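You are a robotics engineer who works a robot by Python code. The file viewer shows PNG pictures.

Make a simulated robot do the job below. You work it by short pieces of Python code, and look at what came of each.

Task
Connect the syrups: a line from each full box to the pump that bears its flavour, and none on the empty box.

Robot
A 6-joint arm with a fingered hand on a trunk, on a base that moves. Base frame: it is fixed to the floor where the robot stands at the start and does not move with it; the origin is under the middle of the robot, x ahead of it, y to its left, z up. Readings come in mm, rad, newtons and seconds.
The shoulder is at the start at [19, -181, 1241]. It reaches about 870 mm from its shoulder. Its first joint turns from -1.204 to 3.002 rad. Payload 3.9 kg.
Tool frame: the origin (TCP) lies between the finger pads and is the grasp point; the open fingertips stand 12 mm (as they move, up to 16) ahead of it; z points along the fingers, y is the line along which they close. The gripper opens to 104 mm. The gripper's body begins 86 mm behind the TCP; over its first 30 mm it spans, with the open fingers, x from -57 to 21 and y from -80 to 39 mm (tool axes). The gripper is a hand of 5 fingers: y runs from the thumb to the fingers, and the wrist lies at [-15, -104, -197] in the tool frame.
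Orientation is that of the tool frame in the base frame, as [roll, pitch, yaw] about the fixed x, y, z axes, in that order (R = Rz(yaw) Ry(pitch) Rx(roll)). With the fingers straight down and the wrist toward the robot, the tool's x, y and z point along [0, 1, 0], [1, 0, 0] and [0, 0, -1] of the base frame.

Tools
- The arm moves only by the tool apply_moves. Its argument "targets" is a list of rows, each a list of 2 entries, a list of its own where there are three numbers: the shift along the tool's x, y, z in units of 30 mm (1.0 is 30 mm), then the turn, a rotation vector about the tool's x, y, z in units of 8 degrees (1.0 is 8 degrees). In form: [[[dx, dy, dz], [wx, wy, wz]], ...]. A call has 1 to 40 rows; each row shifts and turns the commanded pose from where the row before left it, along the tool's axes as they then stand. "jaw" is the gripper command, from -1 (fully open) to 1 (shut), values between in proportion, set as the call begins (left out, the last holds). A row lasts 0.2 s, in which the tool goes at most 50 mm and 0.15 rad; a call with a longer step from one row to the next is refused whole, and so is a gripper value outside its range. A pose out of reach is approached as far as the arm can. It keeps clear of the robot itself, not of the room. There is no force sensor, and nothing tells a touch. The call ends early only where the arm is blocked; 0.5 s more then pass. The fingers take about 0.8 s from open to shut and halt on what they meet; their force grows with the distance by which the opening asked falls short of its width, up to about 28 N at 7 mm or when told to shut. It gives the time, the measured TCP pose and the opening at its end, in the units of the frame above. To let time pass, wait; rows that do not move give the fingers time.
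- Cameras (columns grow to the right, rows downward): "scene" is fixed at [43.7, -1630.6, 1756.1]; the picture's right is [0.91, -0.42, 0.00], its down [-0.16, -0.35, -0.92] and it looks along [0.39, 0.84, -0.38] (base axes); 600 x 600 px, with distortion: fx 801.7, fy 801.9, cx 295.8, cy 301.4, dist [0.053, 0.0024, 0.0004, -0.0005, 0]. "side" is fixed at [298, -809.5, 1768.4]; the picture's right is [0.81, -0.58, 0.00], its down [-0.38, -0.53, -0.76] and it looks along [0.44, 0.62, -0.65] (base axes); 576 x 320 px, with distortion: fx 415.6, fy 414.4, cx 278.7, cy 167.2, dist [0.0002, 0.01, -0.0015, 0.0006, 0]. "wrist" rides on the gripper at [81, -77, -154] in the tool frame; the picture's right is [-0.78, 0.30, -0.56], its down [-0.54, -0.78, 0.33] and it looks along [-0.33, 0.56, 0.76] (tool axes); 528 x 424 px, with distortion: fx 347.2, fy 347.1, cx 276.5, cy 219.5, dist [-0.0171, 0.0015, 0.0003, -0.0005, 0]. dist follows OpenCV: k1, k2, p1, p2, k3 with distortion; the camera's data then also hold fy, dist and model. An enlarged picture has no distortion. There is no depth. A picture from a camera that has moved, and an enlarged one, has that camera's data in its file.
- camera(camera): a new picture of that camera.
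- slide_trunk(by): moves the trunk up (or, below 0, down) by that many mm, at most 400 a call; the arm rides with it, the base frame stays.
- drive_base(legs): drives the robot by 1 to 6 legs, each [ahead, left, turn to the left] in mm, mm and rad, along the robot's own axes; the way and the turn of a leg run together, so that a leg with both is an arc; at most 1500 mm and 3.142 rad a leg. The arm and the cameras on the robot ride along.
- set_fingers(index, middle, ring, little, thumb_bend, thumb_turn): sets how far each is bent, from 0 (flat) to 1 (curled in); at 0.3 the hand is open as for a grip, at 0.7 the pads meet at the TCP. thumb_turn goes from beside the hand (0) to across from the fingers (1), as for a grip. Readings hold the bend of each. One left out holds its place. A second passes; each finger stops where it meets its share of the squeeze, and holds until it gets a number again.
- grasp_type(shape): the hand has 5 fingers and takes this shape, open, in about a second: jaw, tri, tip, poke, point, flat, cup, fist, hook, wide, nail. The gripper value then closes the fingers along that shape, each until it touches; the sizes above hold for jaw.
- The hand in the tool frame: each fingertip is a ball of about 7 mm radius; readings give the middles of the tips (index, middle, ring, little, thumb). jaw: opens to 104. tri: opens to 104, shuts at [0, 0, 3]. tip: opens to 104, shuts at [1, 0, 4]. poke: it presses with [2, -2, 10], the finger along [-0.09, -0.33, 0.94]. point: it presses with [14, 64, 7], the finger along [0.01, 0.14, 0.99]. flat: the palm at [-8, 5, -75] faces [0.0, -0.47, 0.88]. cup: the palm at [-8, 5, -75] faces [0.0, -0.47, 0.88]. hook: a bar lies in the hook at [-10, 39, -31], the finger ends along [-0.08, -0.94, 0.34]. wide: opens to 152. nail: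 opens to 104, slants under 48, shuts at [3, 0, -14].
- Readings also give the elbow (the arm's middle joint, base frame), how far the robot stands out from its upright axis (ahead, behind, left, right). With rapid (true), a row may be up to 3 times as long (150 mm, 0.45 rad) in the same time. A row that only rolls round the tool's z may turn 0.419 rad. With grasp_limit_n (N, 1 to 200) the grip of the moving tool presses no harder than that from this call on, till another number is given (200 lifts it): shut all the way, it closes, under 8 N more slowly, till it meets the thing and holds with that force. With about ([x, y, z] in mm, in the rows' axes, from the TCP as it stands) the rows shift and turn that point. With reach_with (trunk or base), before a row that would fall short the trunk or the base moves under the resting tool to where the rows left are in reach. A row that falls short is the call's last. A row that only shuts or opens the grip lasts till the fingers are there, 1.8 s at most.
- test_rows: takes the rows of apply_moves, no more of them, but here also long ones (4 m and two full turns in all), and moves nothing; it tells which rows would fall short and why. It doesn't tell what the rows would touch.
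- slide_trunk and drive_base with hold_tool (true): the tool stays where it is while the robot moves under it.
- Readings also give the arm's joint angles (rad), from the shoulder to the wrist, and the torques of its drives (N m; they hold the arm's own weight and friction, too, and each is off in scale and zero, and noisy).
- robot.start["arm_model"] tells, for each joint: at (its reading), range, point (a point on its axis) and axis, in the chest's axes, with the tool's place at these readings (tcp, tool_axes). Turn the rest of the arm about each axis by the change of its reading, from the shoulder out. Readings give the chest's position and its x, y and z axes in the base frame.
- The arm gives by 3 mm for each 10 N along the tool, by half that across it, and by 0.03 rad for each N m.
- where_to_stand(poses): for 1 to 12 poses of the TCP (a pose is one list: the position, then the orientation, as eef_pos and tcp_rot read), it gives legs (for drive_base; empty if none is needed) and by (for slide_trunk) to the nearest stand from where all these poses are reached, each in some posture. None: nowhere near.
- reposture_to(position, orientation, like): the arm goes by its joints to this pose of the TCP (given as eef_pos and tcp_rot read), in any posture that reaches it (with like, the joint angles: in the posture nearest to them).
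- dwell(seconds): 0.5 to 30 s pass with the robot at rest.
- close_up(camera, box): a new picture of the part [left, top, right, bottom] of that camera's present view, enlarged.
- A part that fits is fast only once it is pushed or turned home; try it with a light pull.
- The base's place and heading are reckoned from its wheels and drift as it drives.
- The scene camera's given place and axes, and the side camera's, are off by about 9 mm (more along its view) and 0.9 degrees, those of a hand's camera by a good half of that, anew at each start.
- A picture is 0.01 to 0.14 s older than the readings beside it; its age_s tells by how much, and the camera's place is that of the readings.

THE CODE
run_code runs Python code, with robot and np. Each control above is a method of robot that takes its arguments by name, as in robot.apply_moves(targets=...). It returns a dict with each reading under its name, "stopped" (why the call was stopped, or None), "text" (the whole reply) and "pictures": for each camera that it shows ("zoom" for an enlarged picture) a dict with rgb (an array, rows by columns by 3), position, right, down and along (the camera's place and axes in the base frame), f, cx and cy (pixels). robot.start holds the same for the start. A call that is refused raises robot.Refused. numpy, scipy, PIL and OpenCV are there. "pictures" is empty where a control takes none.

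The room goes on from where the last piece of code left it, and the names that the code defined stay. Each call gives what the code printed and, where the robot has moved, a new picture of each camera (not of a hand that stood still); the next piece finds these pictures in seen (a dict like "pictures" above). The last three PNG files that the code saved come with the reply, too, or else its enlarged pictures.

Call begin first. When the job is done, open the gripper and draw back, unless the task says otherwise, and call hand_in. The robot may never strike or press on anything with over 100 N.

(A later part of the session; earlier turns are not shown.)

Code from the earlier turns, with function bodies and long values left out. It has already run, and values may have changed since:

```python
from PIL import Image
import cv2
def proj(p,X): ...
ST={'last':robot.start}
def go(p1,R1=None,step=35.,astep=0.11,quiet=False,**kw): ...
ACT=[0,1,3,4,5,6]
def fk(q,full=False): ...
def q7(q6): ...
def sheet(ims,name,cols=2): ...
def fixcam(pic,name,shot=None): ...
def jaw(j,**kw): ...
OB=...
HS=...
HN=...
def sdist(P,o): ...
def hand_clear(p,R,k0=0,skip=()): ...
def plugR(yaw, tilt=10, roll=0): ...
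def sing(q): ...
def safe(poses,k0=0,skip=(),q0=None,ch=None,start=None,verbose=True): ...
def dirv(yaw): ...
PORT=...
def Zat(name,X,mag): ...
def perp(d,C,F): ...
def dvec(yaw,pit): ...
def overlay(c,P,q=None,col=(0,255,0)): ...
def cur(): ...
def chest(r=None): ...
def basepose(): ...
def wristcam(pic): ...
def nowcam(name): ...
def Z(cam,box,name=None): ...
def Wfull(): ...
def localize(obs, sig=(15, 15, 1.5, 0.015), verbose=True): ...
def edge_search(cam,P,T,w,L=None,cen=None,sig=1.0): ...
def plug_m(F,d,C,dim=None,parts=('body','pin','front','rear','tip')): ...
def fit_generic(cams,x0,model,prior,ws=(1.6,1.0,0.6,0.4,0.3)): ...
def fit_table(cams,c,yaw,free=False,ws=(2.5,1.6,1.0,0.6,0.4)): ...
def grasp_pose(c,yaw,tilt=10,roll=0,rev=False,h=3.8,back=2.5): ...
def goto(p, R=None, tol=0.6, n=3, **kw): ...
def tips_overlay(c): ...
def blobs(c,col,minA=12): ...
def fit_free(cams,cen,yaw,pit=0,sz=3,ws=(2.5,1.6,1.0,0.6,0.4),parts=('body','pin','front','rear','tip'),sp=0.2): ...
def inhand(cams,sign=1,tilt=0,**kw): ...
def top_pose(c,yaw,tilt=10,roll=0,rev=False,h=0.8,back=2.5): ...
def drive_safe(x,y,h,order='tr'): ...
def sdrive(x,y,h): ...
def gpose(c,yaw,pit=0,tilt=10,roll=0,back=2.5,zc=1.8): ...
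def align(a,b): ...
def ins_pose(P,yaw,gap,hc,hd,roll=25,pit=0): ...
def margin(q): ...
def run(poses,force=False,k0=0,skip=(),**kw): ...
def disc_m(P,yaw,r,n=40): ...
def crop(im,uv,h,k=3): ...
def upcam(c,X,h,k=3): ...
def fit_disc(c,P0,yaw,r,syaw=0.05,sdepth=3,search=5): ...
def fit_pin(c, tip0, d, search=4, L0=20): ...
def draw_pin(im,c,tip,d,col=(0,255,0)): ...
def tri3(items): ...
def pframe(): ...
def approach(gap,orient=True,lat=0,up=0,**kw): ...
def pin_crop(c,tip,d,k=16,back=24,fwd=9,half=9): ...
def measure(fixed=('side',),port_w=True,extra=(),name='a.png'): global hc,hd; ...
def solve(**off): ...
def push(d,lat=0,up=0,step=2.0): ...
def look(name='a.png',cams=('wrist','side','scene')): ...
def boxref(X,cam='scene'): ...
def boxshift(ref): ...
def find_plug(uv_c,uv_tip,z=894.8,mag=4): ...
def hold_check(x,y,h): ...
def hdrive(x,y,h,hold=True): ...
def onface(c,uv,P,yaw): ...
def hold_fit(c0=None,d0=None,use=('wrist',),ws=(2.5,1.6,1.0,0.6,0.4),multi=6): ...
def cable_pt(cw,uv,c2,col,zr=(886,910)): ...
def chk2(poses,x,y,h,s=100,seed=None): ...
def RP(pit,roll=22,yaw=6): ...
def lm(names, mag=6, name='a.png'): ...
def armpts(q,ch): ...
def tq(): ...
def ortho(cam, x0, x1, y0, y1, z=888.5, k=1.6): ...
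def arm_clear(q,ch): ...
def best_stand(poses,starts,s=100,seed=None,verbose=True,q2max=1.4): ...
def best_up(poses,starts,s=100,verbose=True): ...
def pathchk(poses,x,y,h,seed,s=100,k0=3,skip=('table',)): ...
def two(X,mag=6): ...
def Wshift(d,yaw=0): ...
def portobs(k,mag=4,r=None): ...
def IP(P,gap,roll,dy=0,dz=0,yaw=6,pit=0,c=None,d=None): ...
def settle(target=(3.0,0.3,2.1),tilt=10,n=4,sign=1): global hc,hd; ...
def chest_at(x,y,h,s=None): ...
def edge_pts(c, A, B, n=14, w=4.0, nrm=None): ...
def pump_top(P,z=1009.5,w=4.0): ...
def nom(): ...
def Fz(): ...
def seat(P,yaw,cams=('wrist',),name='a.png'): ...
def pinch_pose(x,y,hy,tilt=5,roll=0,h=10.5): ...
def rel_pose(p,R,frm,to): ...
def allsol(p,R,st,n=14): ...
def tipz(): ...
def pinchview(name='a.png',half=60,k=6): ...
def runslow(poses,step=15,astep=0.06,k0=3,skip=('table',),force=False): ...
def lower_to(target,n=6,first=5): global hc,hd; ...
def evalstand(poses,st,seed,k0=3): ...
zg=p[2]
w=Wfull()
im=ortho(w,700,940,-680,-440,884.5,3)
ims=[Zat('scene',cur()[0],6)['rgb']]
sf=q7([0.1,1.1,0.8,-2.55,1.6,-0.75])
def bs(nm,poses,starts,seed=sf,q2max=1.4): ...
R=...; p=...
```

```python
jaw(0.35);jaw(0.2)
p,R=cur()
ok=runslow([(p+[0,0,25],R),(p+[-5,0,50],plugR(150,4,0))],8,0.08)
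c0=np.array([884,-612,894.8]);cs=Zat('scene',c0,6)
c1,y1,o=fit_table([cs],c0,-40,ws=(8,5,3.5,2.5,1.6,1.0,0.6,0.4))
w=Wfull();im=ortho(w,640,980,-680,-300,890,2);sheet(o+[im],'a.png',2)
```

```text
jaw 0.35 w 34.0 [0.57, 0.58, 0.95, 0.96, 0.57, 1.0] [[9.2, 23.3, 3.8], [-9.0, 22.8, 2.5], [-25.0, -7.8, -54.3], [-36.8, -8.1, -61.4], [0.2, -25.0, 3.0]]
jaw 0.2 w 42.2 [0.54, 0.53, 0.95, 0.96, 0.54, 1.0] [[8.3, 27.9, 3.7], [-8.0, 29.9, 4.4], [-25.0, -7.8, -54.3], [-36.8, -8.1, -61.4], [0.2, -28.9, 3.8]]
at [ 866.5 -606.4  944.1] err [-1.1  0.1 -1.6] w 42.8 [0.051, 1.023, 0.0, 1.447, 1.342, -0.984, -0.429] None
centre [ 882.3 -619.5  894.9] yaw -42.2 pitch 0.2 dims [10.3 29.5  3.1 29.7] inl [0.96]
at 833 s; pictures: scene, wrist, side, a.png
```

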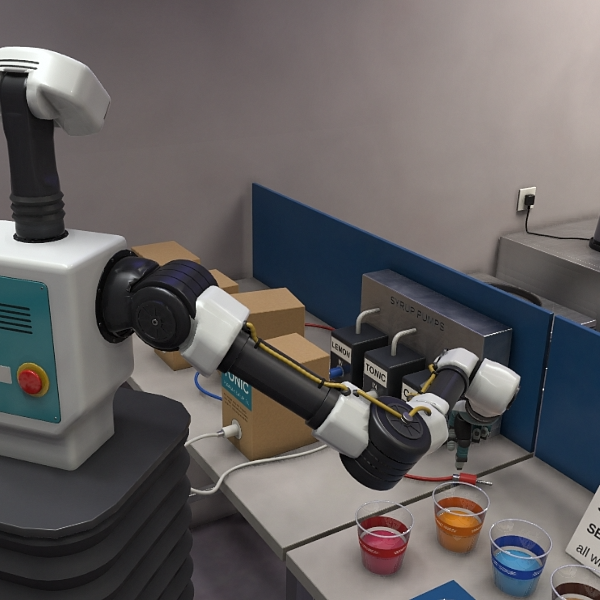

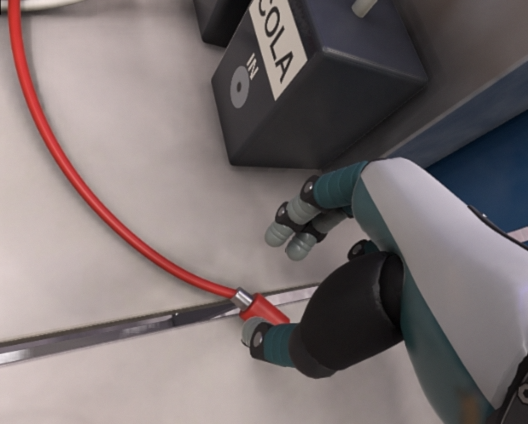

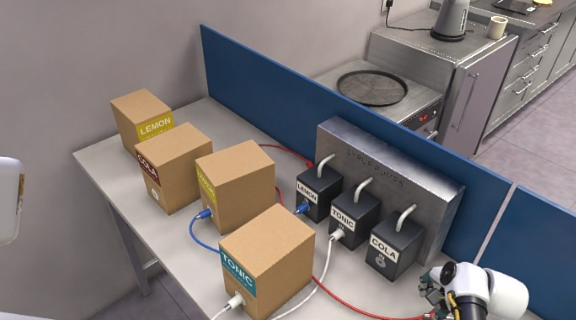

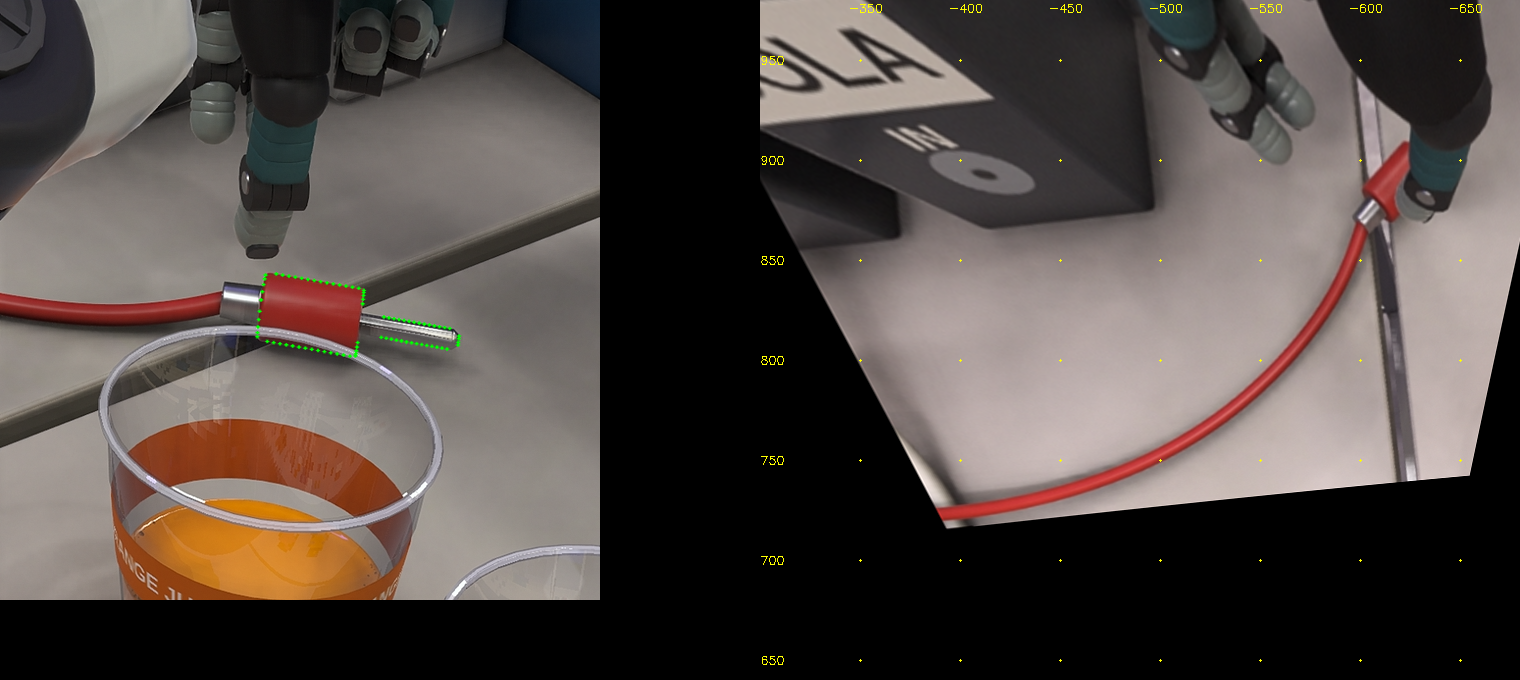

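```python
def clear_list(p,R,k0=3,skip=('table',),n=4):
    out=[]
    for nm,o in OB.items():
        if nm in skip: continue
        d=sdist(HS[k0:,:3]@R.T+p,o)-HS[k0:,3];i=d.argmin();out.append((round(float(d[i])),HN[k0+i],nm))
    return sorted(out)[:n]
for yw in (-52,-42,-32,-22):
    for tilt,roll in ((10,0),(10,3),(6,0)):
        p,R=gpose(c1,yw,0,tilt,roll,3);print(yw,tilt,roll,clear_list(p,R))
p,R=gpose(c1,-40,0,10,0,3)
b=bs('here',[(p,R),(p+[0,0,50],R)],[(200,-300,0.8),(180,-500,1.0),(200,-400,0.9)])
```

```text
-52 10 0 [(-13, 'wrist', 'panel'), (9, 'wrist', 'pCpipe'), (20, 'neck2', 'pC'), (31, 'pipI', 'cups')]
-52 10 3 [(-4, 'wrist', 'panel'), (16, 'wrist', 'pCpipe'), (26, 'neck2', 'pC'), (30, 'pipI', 'cups')]
-52 6 0 [(-18, 'wrist', 'panel'), (21, 'wrist', 'pCpipe'), (29, 'neck2', 'pC'), (29, 'pipI', 'cups')]
-42 10 0 [(0, 'wrist', 'pCpipe'), (5, 'wrist', 'panel'), (16, 'neck2', 'pC'), (26, 'pipI', 'cups')]
-42 10 3 [(9, 'wrist', 'pCpipe'), (13, 'wrist', 'panel'), (22, 'neck2', 'pC'), (25, 'pipI', 'cups')]
-42 6 0 [(-4, 'wrist', 'panel'), (11, 'wrist', 'pCpipe'), (24, 'neck2', 'pC'), (24, 'pipI', 'cups')]
-32 10 0 [(-2, 'wrist', 'pCpipe'), (14, 'neck2', 'pC'), (22, 'pipI', 'cups'), (25, 'wrist', 'panel')]
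-32 10 3 [(10, 'wrist', 'pCpipe'), (21, 'neck2', 'pC'), (21, 'pipI', 'cups'), (31, 'wrist', 'panel')]
-32 6 0 [(5, 'wrist', 'pCpipe'), (14, 'wrist', 'panel'), (21, 'neck2', 'pC'), (21, 'pipI', 'cups')]
-22 10 0 [(6, 'wrist', 'pCpipe'), (15, 'neck2', 'pC'), (19, 'pipI', 'cups'), (37, 'cam', 'panel')]
-22 10 3 [(18, 'pipI', 'cups'), (18, 'wrist', 'pCpipe'), (23, 'neck2', 'pC'), (47, 'cam', 'panel')]
-22 6 0 [(6, 'wrist', 'pCpipe'), (19, 'neck2', 'pC'), (19, 'pipI', 'cups'), (33, 'wrist', 'panel')]
here hand (-0.7, 'wrist', 'pCpipe') score 1.00 stand (207,-284,0.91) [([0.23, 1.11, 0.51, -2.61, 1.62, -0.78], (35.1, 'fore', 'panel'), 35), ([0.06, 1.24, 0.7, -2.39, 1.72, -0.71], (46.6, 'fore', 'panel'), 40)]
at 833 s; pictures: none, as the robot has not moved
```

```python
c1=np.array([884,-620,894.8]);y1=-42.5
pg,Rg=grasp_pose(c1,y1,4,0,True,1.5)
mv=[(np.array([850,-612,906.]),plugR(130,4,0)),(np.array([810,-600,906.]),plugR(120,4,0)),(np.array([775,-592,906.]),plugR(112,4,0)),(np.array([775,-592,897.]),plugR(112,4,0))]
safe([(pg+[0,0,45],Rg),(pg,Rg),(pg+[0,0,10],Rg)]+mv,3,('table',))
print(clear_list(pg,Rg))
```

```text
[ 884. -620.  941.] err 0.0 marg 1.06 sing 66 [ 0.01  1.02  1.45  1.2  -0.89 -0.18] (33.6, 'thbase', 'cups') (114.7, 'el', 'cups')
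[ 884. -620.  896.] err 0.0 marg 1.11 sing 69 [ 0.07  0.9   1.32  1.15 -0.88 -0.3 ] (1.0, 'neck', 'cups') (78.4, 'fore', 'cups')
[ 884. -620.  906.] err 0.0 marg 1.12 sing 71 [ 0.06  0.93  1.35  1.16 -0.88 -0.27] (5.3, 'neck', 'cups') (82.7, 'fore', 'cups')
[ 850. -612.  906.] err 0.0 marg 0.94 sing 74 [-0.14  0.96  1.57  0.95 -0.78  0.13] (12.1, 'neck', 'cups') (74.6, 'fore', 'cups')
[ 810. -600.  906.] err 0.0 marg 0.75 sing 74 [-0.29  0.93  1.76  0.61 -0.8   0.59] (20.2, 'neck', 'cups') (63.7, 'fore', 'cups')
[ 775. -592.  906.] err 0.0 marg 0.63 sing 73 [-0.36  0.86  1.89  0.37 -0.9   0.86] (31.3, 'neck', 'cups') (58.5, 'fore', 'cups')
[ 775. -592.  897.] err 0.0 marg 0.64 sing 76 [-0.34  0.82  1.86  0.36 -0.9   0.82] (32.0, 'neck', 'cups') (50.8, 'fore', 'cups')
[(1, 'neck', 'cups'), (77, 'pipI', 'pC'), (90, 'pipM', 'panel'), (132, 'mcpL', 'part')]
at 833 s; pictures: none, as the robot has not moved
```

```python
OB['cups']=dict(c=np.array([700,-900,937.]),R=np.eye(3),h=np.array([125,208,52.5]))
OB['sign']=dict(c=np.array([900,-950,970.]),R=np.eye(3),h=np.array([90,160,86.]))
w=Wfull()
cs=Z('scene',[340,440,600,600]);im=cs['rgb'].copy()
for o in ('cups','sign'):
    O=OB[o];V=np.array([[a,b,c] for a in(-1,1) for b in(-1,1) for c in(-1,1)])*O['h']+O['c'];U=proj(cs,V).astype(int)
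    for i in range(8):
        for j in range(i):
            if bin(i^j).count('1')==1:cv2.line(im,tuple(map(int,U[i])),tuple(map(int,U[j])),(255,255,0),1)
Image.fromarray(im).save('a.png')
ok=runslow([(pg+[0,0,45],Rg),(pg+[0,0,17],Rg)],15,0.08)
p,R=cur();hc,hd,o=hold_fit(R.T@(c1-p),R.T@dirv(y1),ws=(4,2.5,1.6,1.0,0.6,0.4));print(p+R@hc,np.degrees(np.arctan2(*(R@hd)[[1,0]])),tipz())
sheet(o+[Zat('scene',p,4)['rgb']],'b.png',2)
```

```text
at [ 884.6 -618.9  913.5] err [0.6 1.1 0.2] w 42.8 [0.044, 0.946, 0.0, 1.389, 1.15, -0.885, -0.237] None
  in tool: centre [-1.8  0.5 16.5] tilt -176.8 side 0.8 tip [-46.2   1.   14. ] inl [0.81]
[ 885.419 -619.1    896.885] -41.54879881295789 [[ 897.  -592.6   18.8]
 [ 910.3 -602.4   17. ]
 [ 864.8 -640.    18.2]]
at 835 s; pictures: scene, wrist, side, a.png, b.png
```

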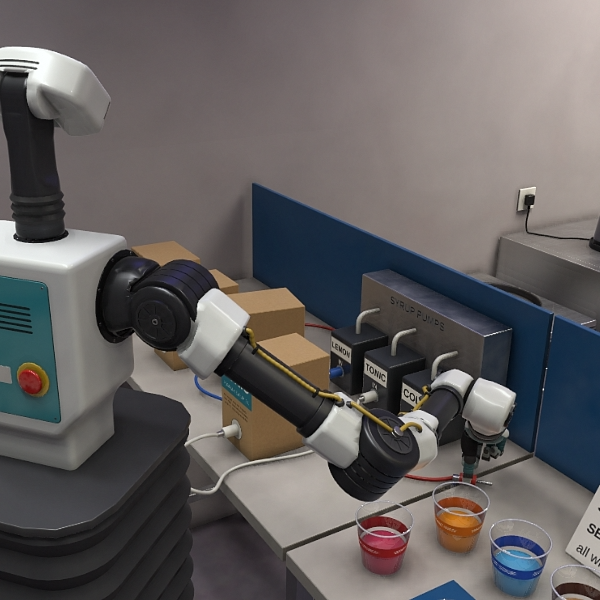

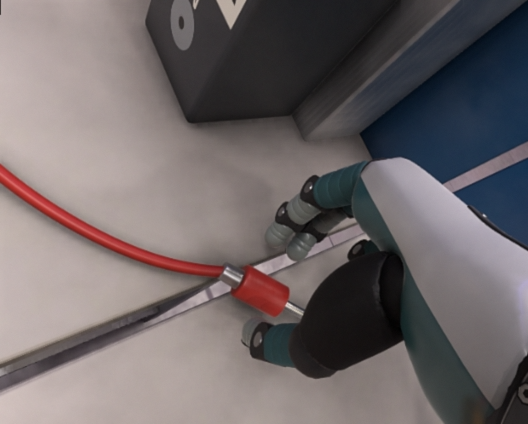

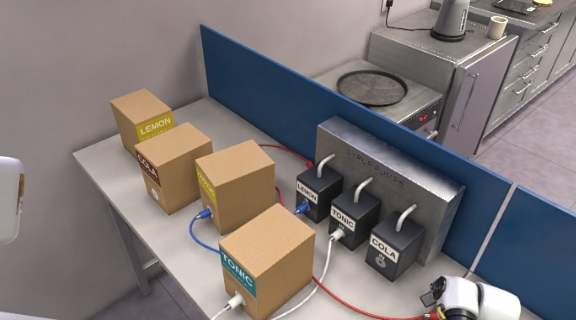

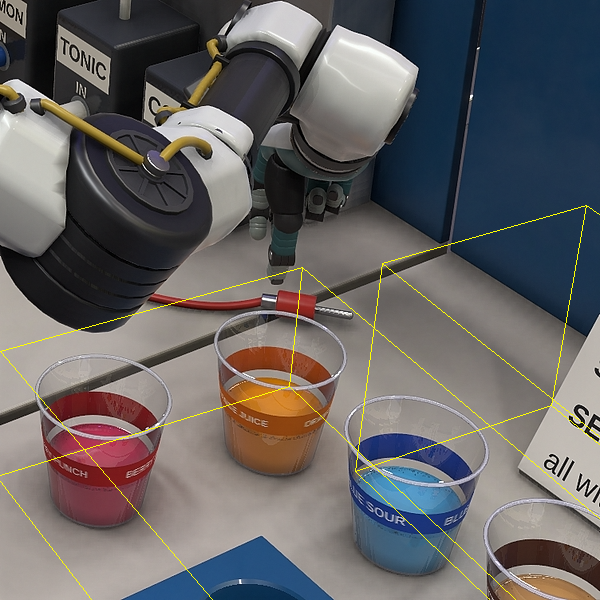

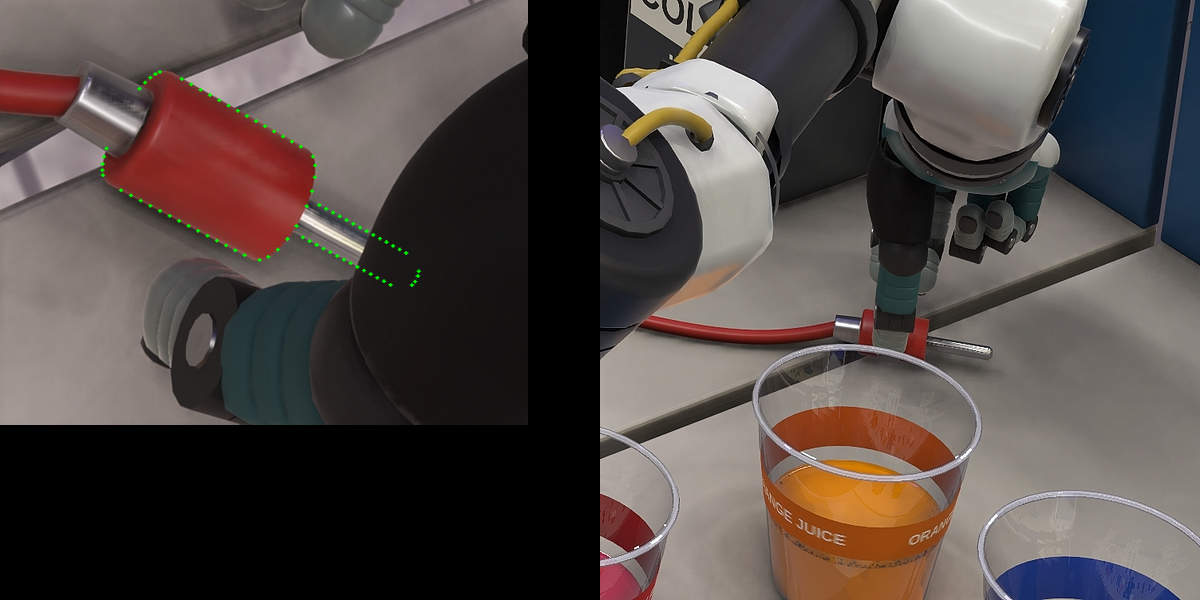

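```python
tau0=np.array(ST['last']['joint torques'])
o=lower_to((0.3,0.2,-0.6),n=7)
jaw(1.0,grasp_limit_n=18)
p,R=cur();zg=p[2];go(p+[0,0,9],R,step=2.5,quiet=True);print(ST['last']['grip_width'],zg)
if ST['last']['grip_width']>12:
    ok=runslow([(np.array([q_[0][0],q_[0][1],zg+9]),q_[1]) for q_ in mv[:3]],8,0.06)
w=Wfull();im=ortho(w,640,900,-660,-330,890,2.5);Image.fromarray(im).save('b.png')
```

```text
in tool: centre [ 0.8 -0.2  3.5] tilt -176.7 side 1.2 tip [-43.6   0.8   1. ] inl [0.71]
   tau-tau0 [ 0.28 -0.67 -0.1   0.05  0.    0.02  0.  ] [8.3, 27.9, 3.7] [-8.2, 29.5, 4.5] [0.2, -28.9, 3.8]
   tipz [4.  2.2 3.2]
  in tool: centre [-0.3  1.2  1.1] tilt -177.0 side 1.3 tip [-44.6   2.3  -1.2] inl [0.68]
   tau-tau0 [ 0.22  0.12  0.   -0.18  0.19  0.03 -0.1 ] [8.3, 27.9, 3.7] [-8.2, 29.5, 4.5] [0.2, -28.9, 3.8]
   tipz [4.1 2.3 3.3]
  in tool: centre [ 1.  -0.   0.1] tilt -176.5 side 1.1 tip [-43.3   0.8  -2.6] inl [0.69]
   tau-tau0 [ 1.08 -0.9  -0.07 -0.14  0.13 -0.09 -0.08] [8.3, 27.9, 3.7] [-8.2, 29.5, 4.5] [0.2, -28.9, 3.8]
   tipz [ 1.3 -0.6  0.5]
  in tool: centre [ 0.4  0.2 -0.9] tilt -177.0 side 1.3 tip [-43.9   1.2  -3.2] inl [0.68]
   tau-tau0 [ 1.3  -0.94 -0.01 -0.42  0.08 -0.05 -0.06] [8.3, 27.9, 3.7] [-8.2, 29.5, 4.5] [0.2, -28.9, 3.8]
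   tipz [-0.4 -2.3 -1.2]
jaw 1.0 w 18.3 [0.63, 0.62, 0.99, 1.0, 0.64, 1.0] [[9.2, 14.5, 4.1], [-9.2, 19.2, 3.7], [-25.1, -6.7, -61.6], [-35.5, -7.6, -67.1], [-1.0, -13.6, 1.9]]
18.7 895.9702575496103
at [ 774.4 -590.8  906.6] err [-0.6  1.2  1.6] w 18.2 [-0.351, 0.855, 0.0, 1.902, 0.37, -0.925, 0.848] None
at 846 s; pictures: scene, wrist, side, b.png
```

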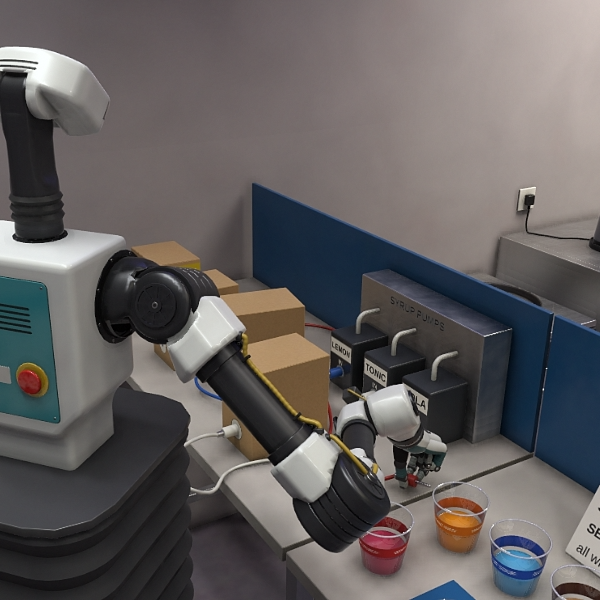

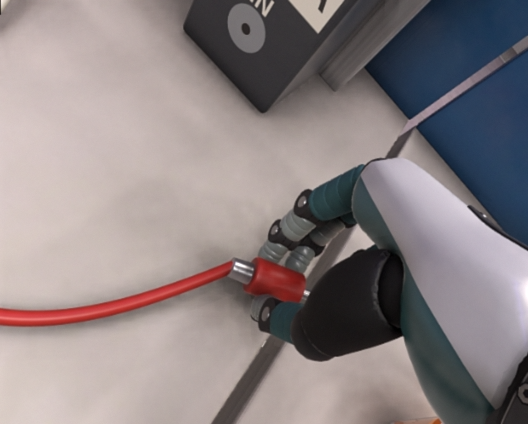

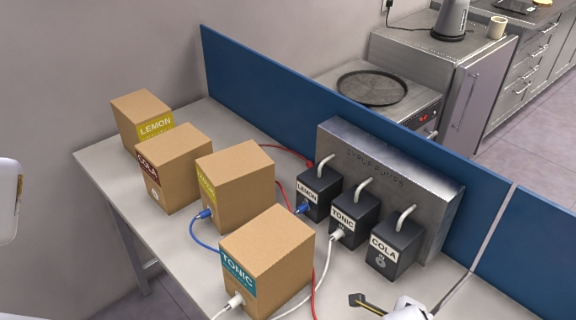

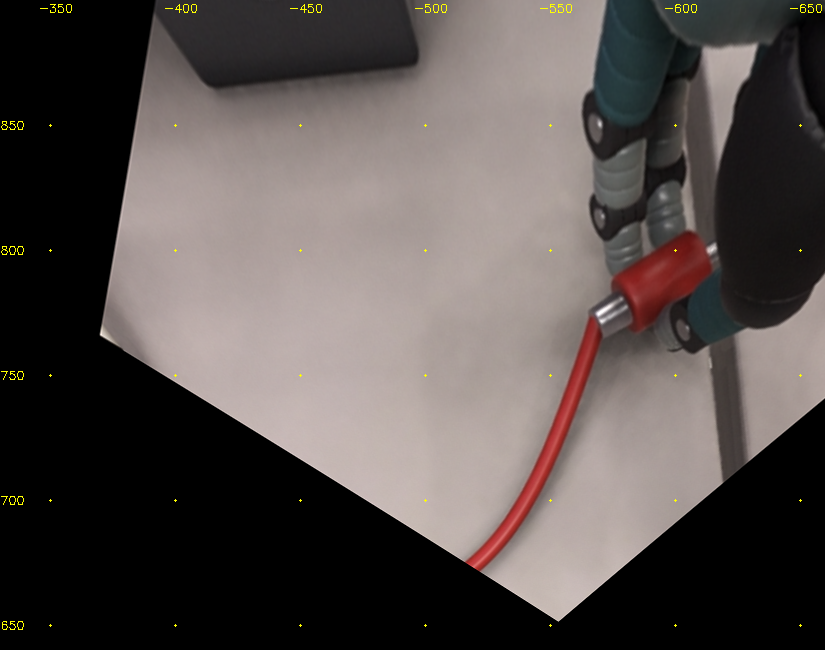

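```python
for c,yw in [((856,-638),-52),((848,-643),-55),((865,-633),-48)]:
    p,R=gpose([c[0],c[1],894.8],yw,0,10,2,3);print(c,yw,clear_list(p,R))
    print('   rev',clear_list(np.array([c[0],c[1],897.]),plugR(yw+180,4,3)))
pth=[(np.array([820,-612,zg+9]),plugR(122,4,1)),(np.array([857,-637,zg+9]),plugR(128,4,3))]
ok=runslow(pth,8,0.06)
w=Wfull();im=ortho(w,640,940,-700,-370,890,2.5);sheet([im,Zat('scene',cur()[0]+[0,-30,50],4)['rgb']],'b.png',2)
```

```text
(856, -638) -52 [(12, 'pipI', 'cups'), (23, 'wrist', 'panel'), (29, 'wrist', 'pCpipe'), (34, 'wrist', 'pC')]
   rev [(1, 'neck', 'cups'), (26, 'wrist', 'sign'), (96, 'pipI', 'pC'), (120, 'pipI', 'panel')]
(848, -643) -55 [(8, 'pipI', 'cups'), (29, 'wrist', 'panel'), (37, 'wrist', 'pC'), (37, 'wrist', 'pCpipe')]
   rev [(-1, 'neck', 'cups'), (26, 'wrist', 'sign'), (102, 'pipI', 'pC'), (129, 'pipI', 'panel')]
(865, -633) -48 [(17, 'pipI', 'cups'), (19, 'wrist', 'panel'), (22, 'wrist', 'pCpipe'), (30, 'wrist', 'pC')]
   rev [(8, 'neck', 'cups'), (26, 'wrist', 'sign'), (90, 'pipI', 'pC'), (111, 'pipI', 'panel')]
at [ 856.6 -638.5  904. ] err [-0.4 -1.5 -1. ] w 17.5 [-0.154, 1.005, 0.0, 1.545, 0.99, -0.803, 0.154] None
at 851 s; pictures: scene, wrist, side, b.png
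```

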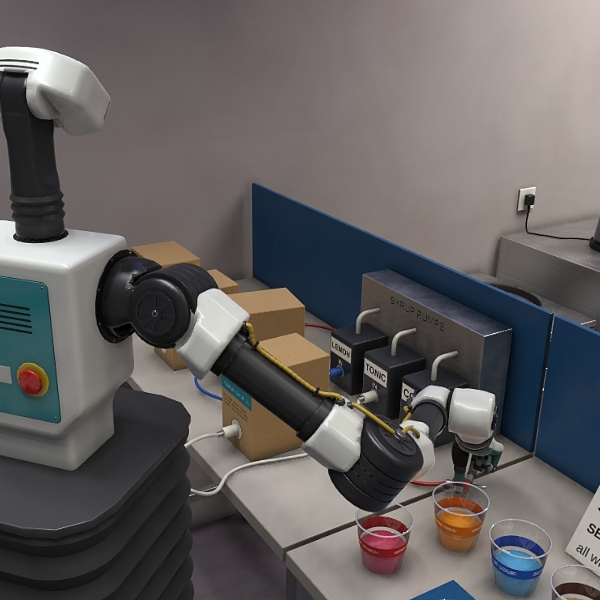

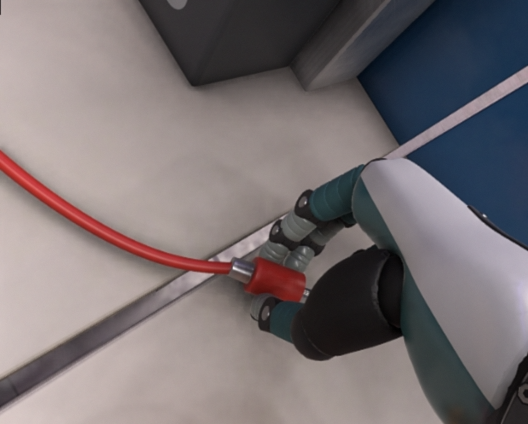

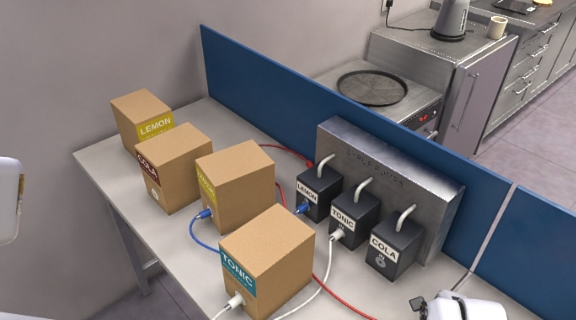

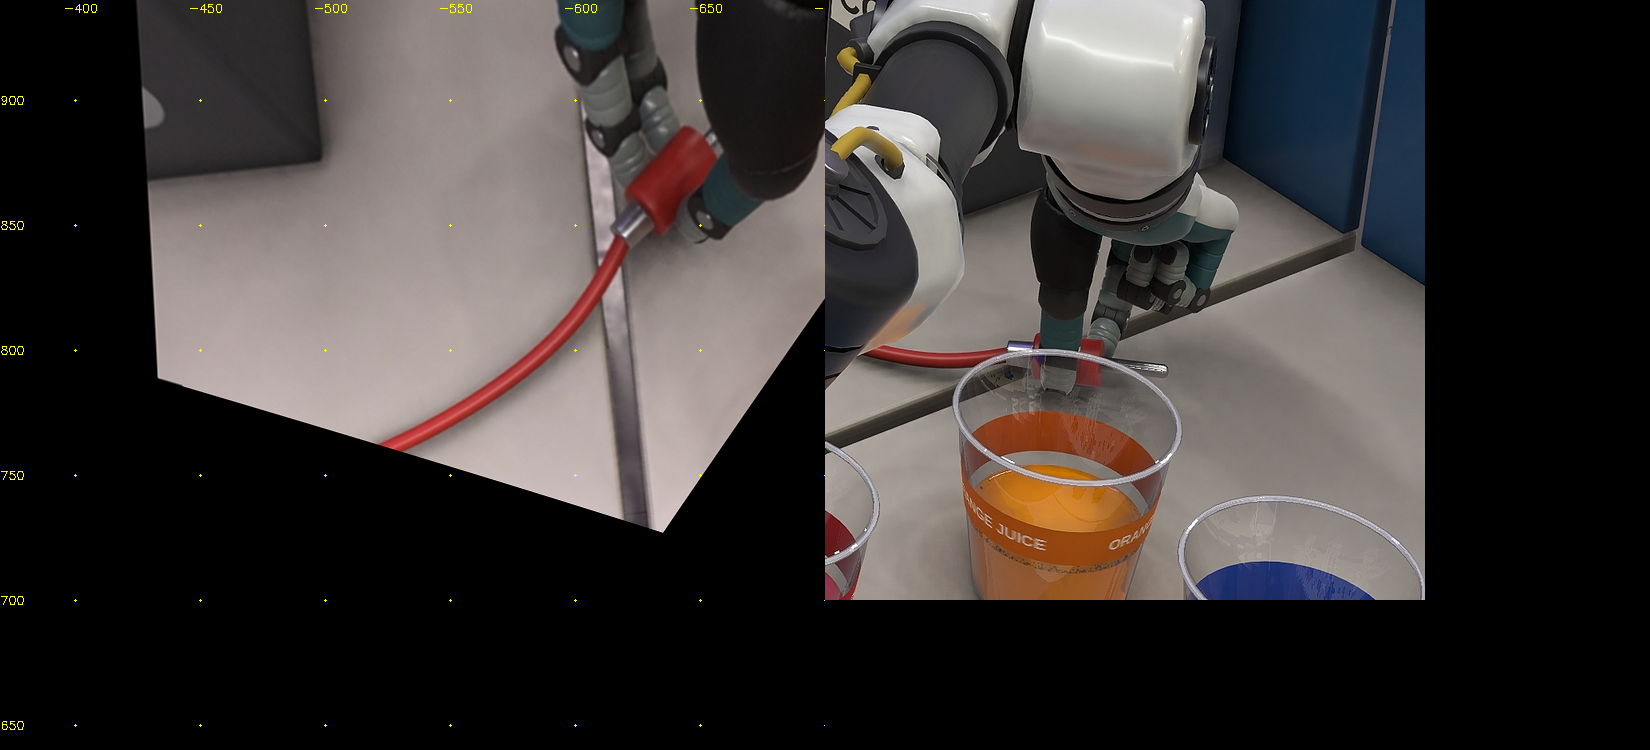

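```python
R=plugR(128,4,2);tau0=np.array(ST['last']['joint torques'])
goto(np.array([857,-637,zg+1.0]),R,step=2.5,n=2);tq();print(tipz()[:,2])
for j in (0.62,0.5,0.25): jaw(j)
p,R=cur()
ok=runslow([(p+[0,3,22],R),(p+[-5,25,60],R)],8,0.08,force=True)
c0=np.array([858,-638,894.8]);cs=Zat('scene',c0,6)
c1,y1,o=fit_table([cs],c0,-48,ws=(8,5,3.5,2.5,1.6,1.0,0.6,0.4))
w=Wfull();im=ortho(w,640,980,-700,-370,890,2);sheet(o+[im],'a.png',2)
```

```text
goto 2 at [ 857.3 -636.2  898.3] err [0.3 0.8 1.3] [ 0.3 -0.   0.2] w 17.5 None
   tau-tau0 [ 0.07 -0.48 -0.03  0.33 -0.01 -0.11 -0.01] [8.0, 14.2, 3.7] [-9.0, 18.7, 2.1] [-0.9, -14.9, 2.2]
[3.2 3.4 5. ]
jaw 0.62 w 20.1 [0.63, 0.62, 1.0, 1.0, 0.64, 1.0] [[8.2, 15.9, 4.3], [-9.3, 19.4, 2.8], [-24.8, -3.9, -66.5], [-37.1, -5.2, -71.1], [-0.3, -16.6, 3.2]]
jaw 0.5 w 25.5 [0.6, 0.61, 0.99, 1.0, 0.61, 1.0] [[8.1, 20.0, 4.0], [-9.3, 19.4, 2.8], [-24.4, -5.9, -61.5], [-36.9, -8.4, -66.9], [-0.5, -21.0, 3.0]]
jaw 0.25 w 37.6 [0.55, 0.55, 0.95, 0.96, 0.56, 1.0] [[7.2, 26.9, 3.6], [-9.2, 25.8, 5.0], [-24.8, -7.1, -54.3], [-36.9, -8.5, -61.9], [0.2, -26.5, 2.6]]
at [ 851.5 -612.6  958.4] err [-0.9 -1.  -0.2] w 37.6 [-0.197, 1.129, 0.0, 1.698, 0.984, -0.82, 0.332] None
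centre [ 853.7 -637.5  894.8] yaw -52.1 pitch 0.5 dims [10.3 29.5  3.1 29.7] inl [0.88]
at 857 s; pictures: scene, wrist, side, a.png
```

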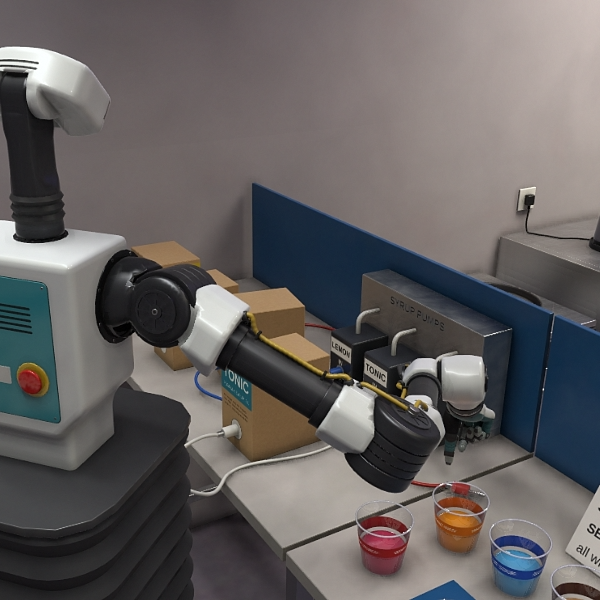

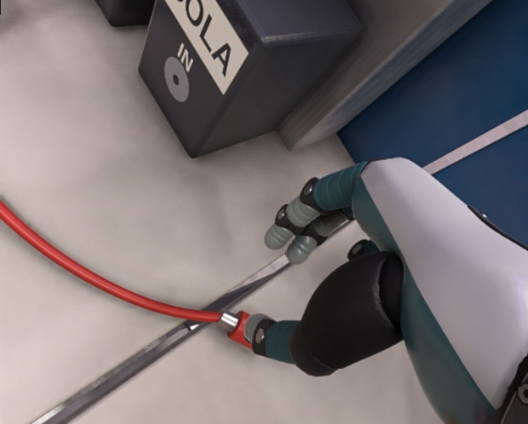

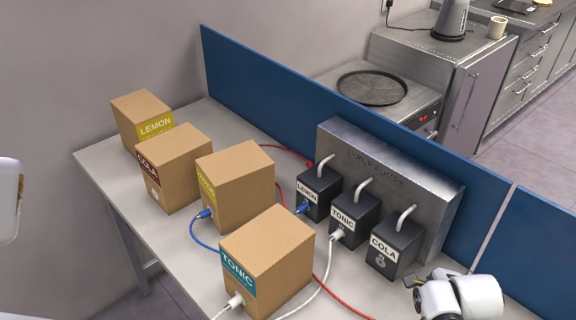

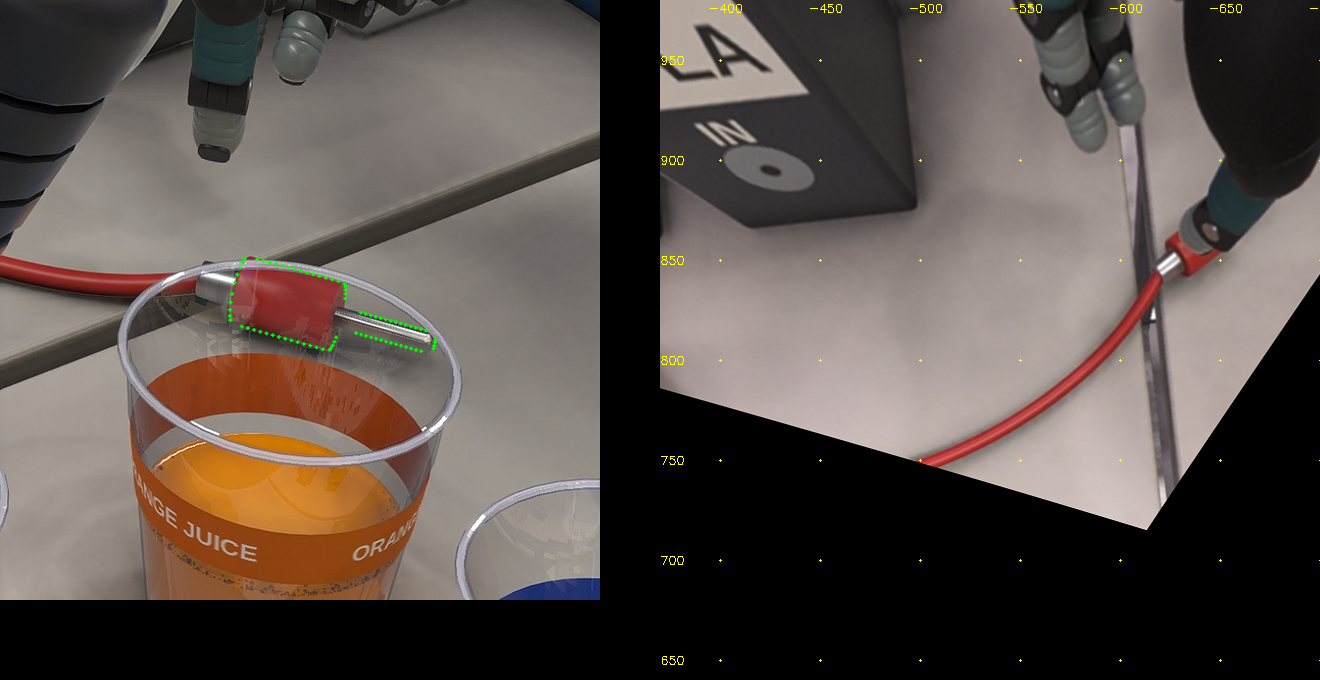

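```python
cR=c1.copy();yR=y1
pg,Rg=gpose(cR,yR+2,0,10,1,3);print(clear_list(pg,Rg))
bF=best_stand([(pg,Rg),(pg+[0,0,60],Rg)],[(200,-300,0.8),(180,-500,1.0),(200,-400,0.9)],seed=sf)
p,R=cur()
up=[(np.array([850,-570,1010.]),plugR(120,4,0)),(np.array([840,-520,1100.]),plugR(105,4,0))]
safe(up,0)
```

```text
[(11, 'pipI', 'cups'), (25, 'wrist', 'pCpipe'), (25, 'wrist', 'panel'), (30, 'wrist', 'pC')]
  score 1.09 stand (232,-227,0.79) [[1.1, 232.2, -231.0, 0.8], [1.0, 204.2, -306.3, 0.9]]
       [ 0.17  1.12  0.56 -2.52  1.64 -0.7 ] (66.8, 'fore', 'panel') 39
       [-0.04  1.28  0.76 -2.26  1.74 -0.62] (78.7, 'fore', 'panel') 38
[ 850. -570. 1010.] err 0.0 marg 0.69 sing 49 [-0.09  1.07  1.82  0.78 -1.01  0.6 ] (38.3, 'pipI', 'pC') (132.9, 'fore', 'cups')
[ 840. -520. 1100.] err 0.0 marg 0.43 sing 50 [ 0.27  0.81  1.94  0.5  -1.58  0.75] (41.9, 'pipI', 'pC') (86.9, 'up', 'cups')
at 857 s; pictures: none, as the robot has not moved
```

```python
ok=runslow(up,25,0.09,k0=0,skip=())
def trunk_overlay(name='a.png',zs=(885,)):
    b=basepose();ims=[]
    for cam in ('scene','side'):
        c=fixcam(robot.camera(camera=cam)['pictures'][cam],cam);im=cv2.resize(c['rgb'],None,fx=1.6,fy=1.6,interpolation=cv2.INTER_CUBIC)
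        a=np.linspace(0,2*np.pi,90)
        for z in zs:
            P=np.c_[b[0]+175*np.cos(a),b[1]+175*np.sin(a),np.full(90,z)];P=P[((P-c['position'])@c['along'])>100]
            for u in proj(c,P):
                if np.abs(u).max()<2000:cv2.circle(im,(int((u[0]+.5)*1.6),int((u[1]+.5)*1.6)),2,(0,255,0),-1)
        ims.append(im)
    sheet(ims,name,2)
b=basepose();sdrive(40,-300,b[2])
trunk_overlay(zs=(885,1100));print(ST['last']['stands out'])
```

```text
at [ 840.4 -518.2 1101. ] err [0.4 1.8 1. ] w 37.7 [0.29, 0.784, 0.0, 1.943, 0.475, -1.597, 0.738] None
drive check [(20.9, 'tt', 'tonic'), (77.0, 'el', 'tonic')] 40
t 862.1 pos [ 676.6 -273.7 1096.1] rot [ 3.14  -0.067  1.803] w 37.7 stop None
  base [  46.688 -301.652    0.8  ]
[532.0, 316.0, 284.0, 518.0]
at 862 s; pictures: scene, wrist, side, a.png
```

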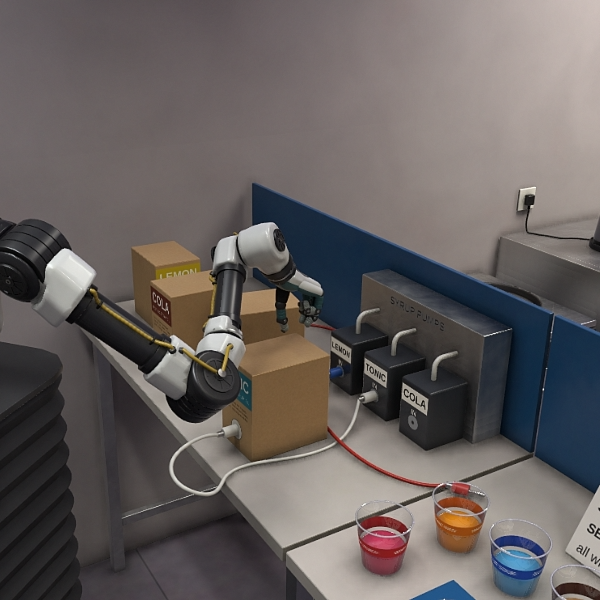

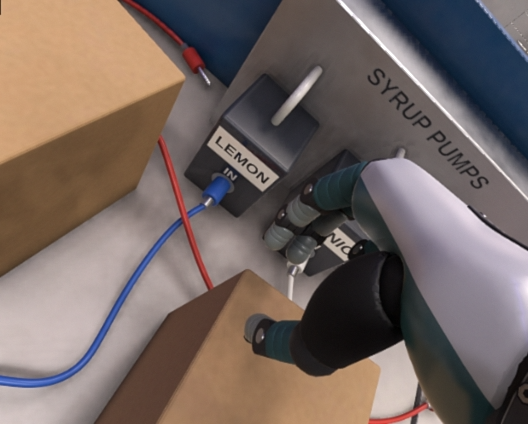

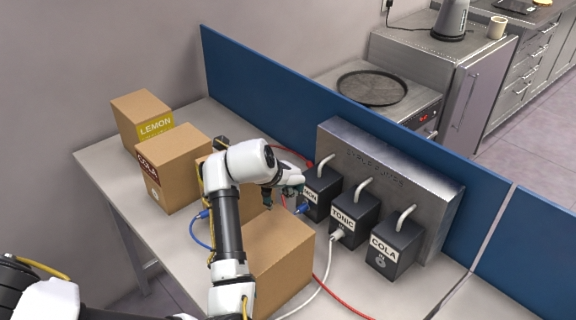

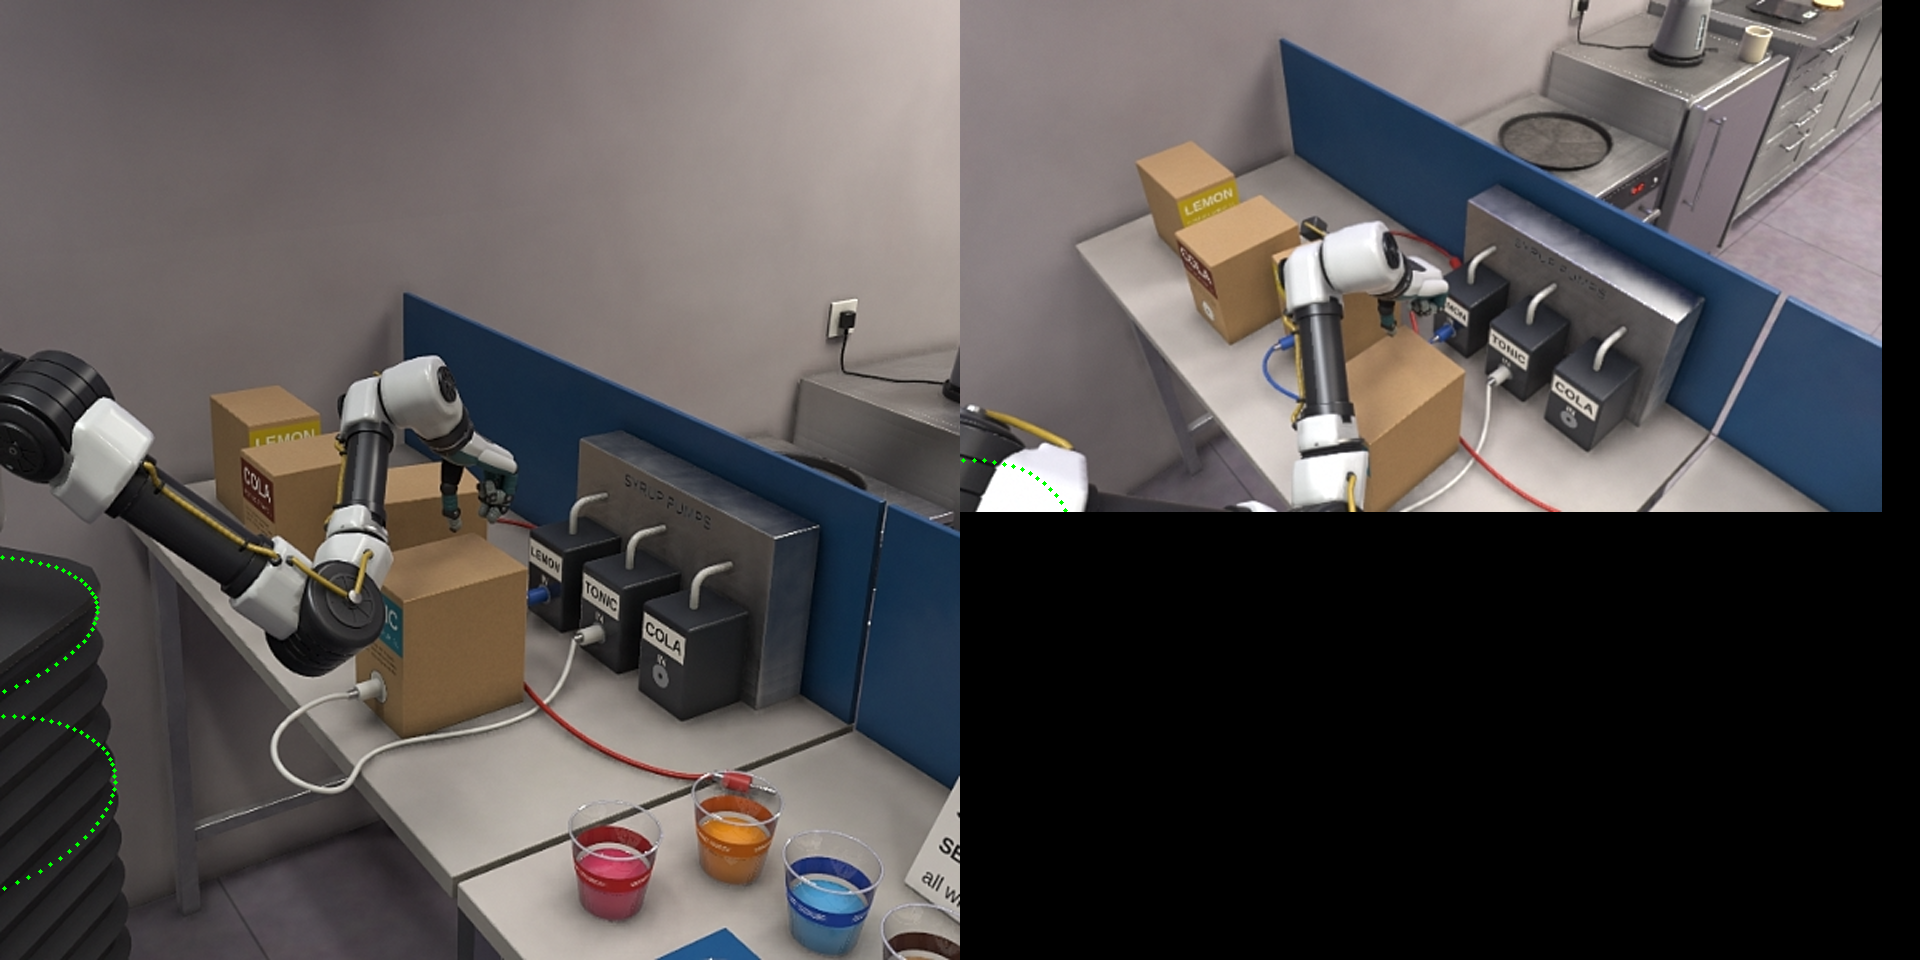

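```python
p,R=cur()
ok=runslow([(p+[15,15,70],plugR(105,4,0))],25,0.09,k0=0,skip=())
b=basepose();sdrive(-380,-260,b[2])
q=np.array(ST['last']['joint angles']);print(q,cur()[0],basepose())
def jposes(qs,n=None):
    cp,cRm=chest();q0=np.array(ST['last']['joint angles']);p0,R0=cur();pf,Rf=fk(q0);pf=cp+cRm@pf;Rf=cRm@Rf
    dR=Rf.T@R0;dp=p0-pf;out=[];qa=q0
    for qb in qs:
        qb=np.array(qb,float);m=max(2,int(np.ceil(np.abs(qb-qa).max()/0.09)))
        for k in range(1,m+1):
            pp,RR=fk(qa+(qb-qa)*k/m);out.append((cp+cRm@pp+dp,cRm@RR@dR))
        qa=qb
    return out
qA=q7([0.45,0.85,1.45,-0.6,-0.9,0.4]);qB=q7([0.45,0.85,1.45,-1.2,-0.35,0.2]);qC=q7([0.45,0.85,1.45,-1.2,0.35,0.2]);qD=q7([0.45,0.95,1.3,-1.8,1.0,-0.1]);qE=q7([0.3,1.1,1.1,-2.35,1.7,-0.5])
P=jposes([qA,qB,qC,qD,qE]);print(len(P))
for p,R in P[::4]:print(p.round(),hand_clear(p,R))
```

```text
at [ 712.9 -254.2 1167.9] err [ 0.6  0.4 -1. ] w 37.7 [0.552, 0.702, 0.0, 1.874, 0.447, -1.798, 0.621] None
drive check [(87.2, 'tm', 'tonic'), (79.7, 'el', 'tonic')] 235
t 870.3 pos [ 328.4 -208.6 1165.8] rot [-3.141 -0.073  1.803] w 37.7 stop stopped in leg 1: the robot was blocked (the scanner: something stands in the base's way); the commanded pose is now the measured one
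  base [-320.531 -264.957    0.797]
time: 870.3
eef_pos: [328.4, -208.6, 1165.8]
tcp_rot: [-3.141, -0.073, 1.803]
grip_width: 37.7
shape: tri
bend: [0.55, 0.55, 0.95, 0.96, 0.56, 1.0]
fingertips: [[7.2, 26.9, 3.6], [-9.2, 25.8, 5.0], [-24.8, -7.1, -54.3], [-36.9, -8.5, -61.9], [0.2, -26.5, 2.6]]
joint angles: [0.55, 0.705, 0.0, 1.874, 0.45, -1.796, 0.623]
joint torques: [14.19, 9.16, -0.92, 5.72, -0.85, 0.7, -0.09]
elbow: [53.6, -403.7, 1149.6]
trunk travel left (down, up): [-453.0, 5.0]
robot x, y, heading: [-340.6, -237.4, 0.766]
stands out: [553.0, 306.0, 284.0, 518.0]
chest position: [-361.4, -259.7, 1350.0]
chest axes: [[0.7165, 0.6976, -0.0011], [-0.6976, 0.7165, 0.0035], [0.0032, -0.0018, 1.0]]
stopped in leg 1: the robot was blocked (the scanner: something stands in the base's way); the commanded pose is now the measured one
[ 0.55   0.705  0.     1.874  0.45  -1.796  0.623] [ 347.249 -215.361 1168.57 ] [-320.531 -264.957    0.797]
43
[ 372. -229. 1173.] (168.2, 'pipM', 'tonic')
[ 454. -296. 1206.] (145.5, 'ti', 'tonic')
[ 503. -354. 1260.] (177.7, 'tt', 'tonic')
[ 521. -363. 1322.] (219.7, 'cam', 'tonic')
[ 500. -298. 1387.] (217.3, 'cam', 'tonic')
[ 479. -220. 1393.] (216.6, 'cam', 'tonic')
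[ 450. -153. 1366.] (220.0, 'cam', 'tonic')
[ 426. -116. 1315.] (207.8, 'cam', 'tonic')
[ 430. -128. 1226.] (191.4, 'cam', 'tonic')
[ 435. -203. 1109.] (108.7, 'ti', 'tonic')
[ 413. -345. 1011.] (107.8, 'thumb', 'tonic')
at 870 s; pictures: scene, wrist, side
```

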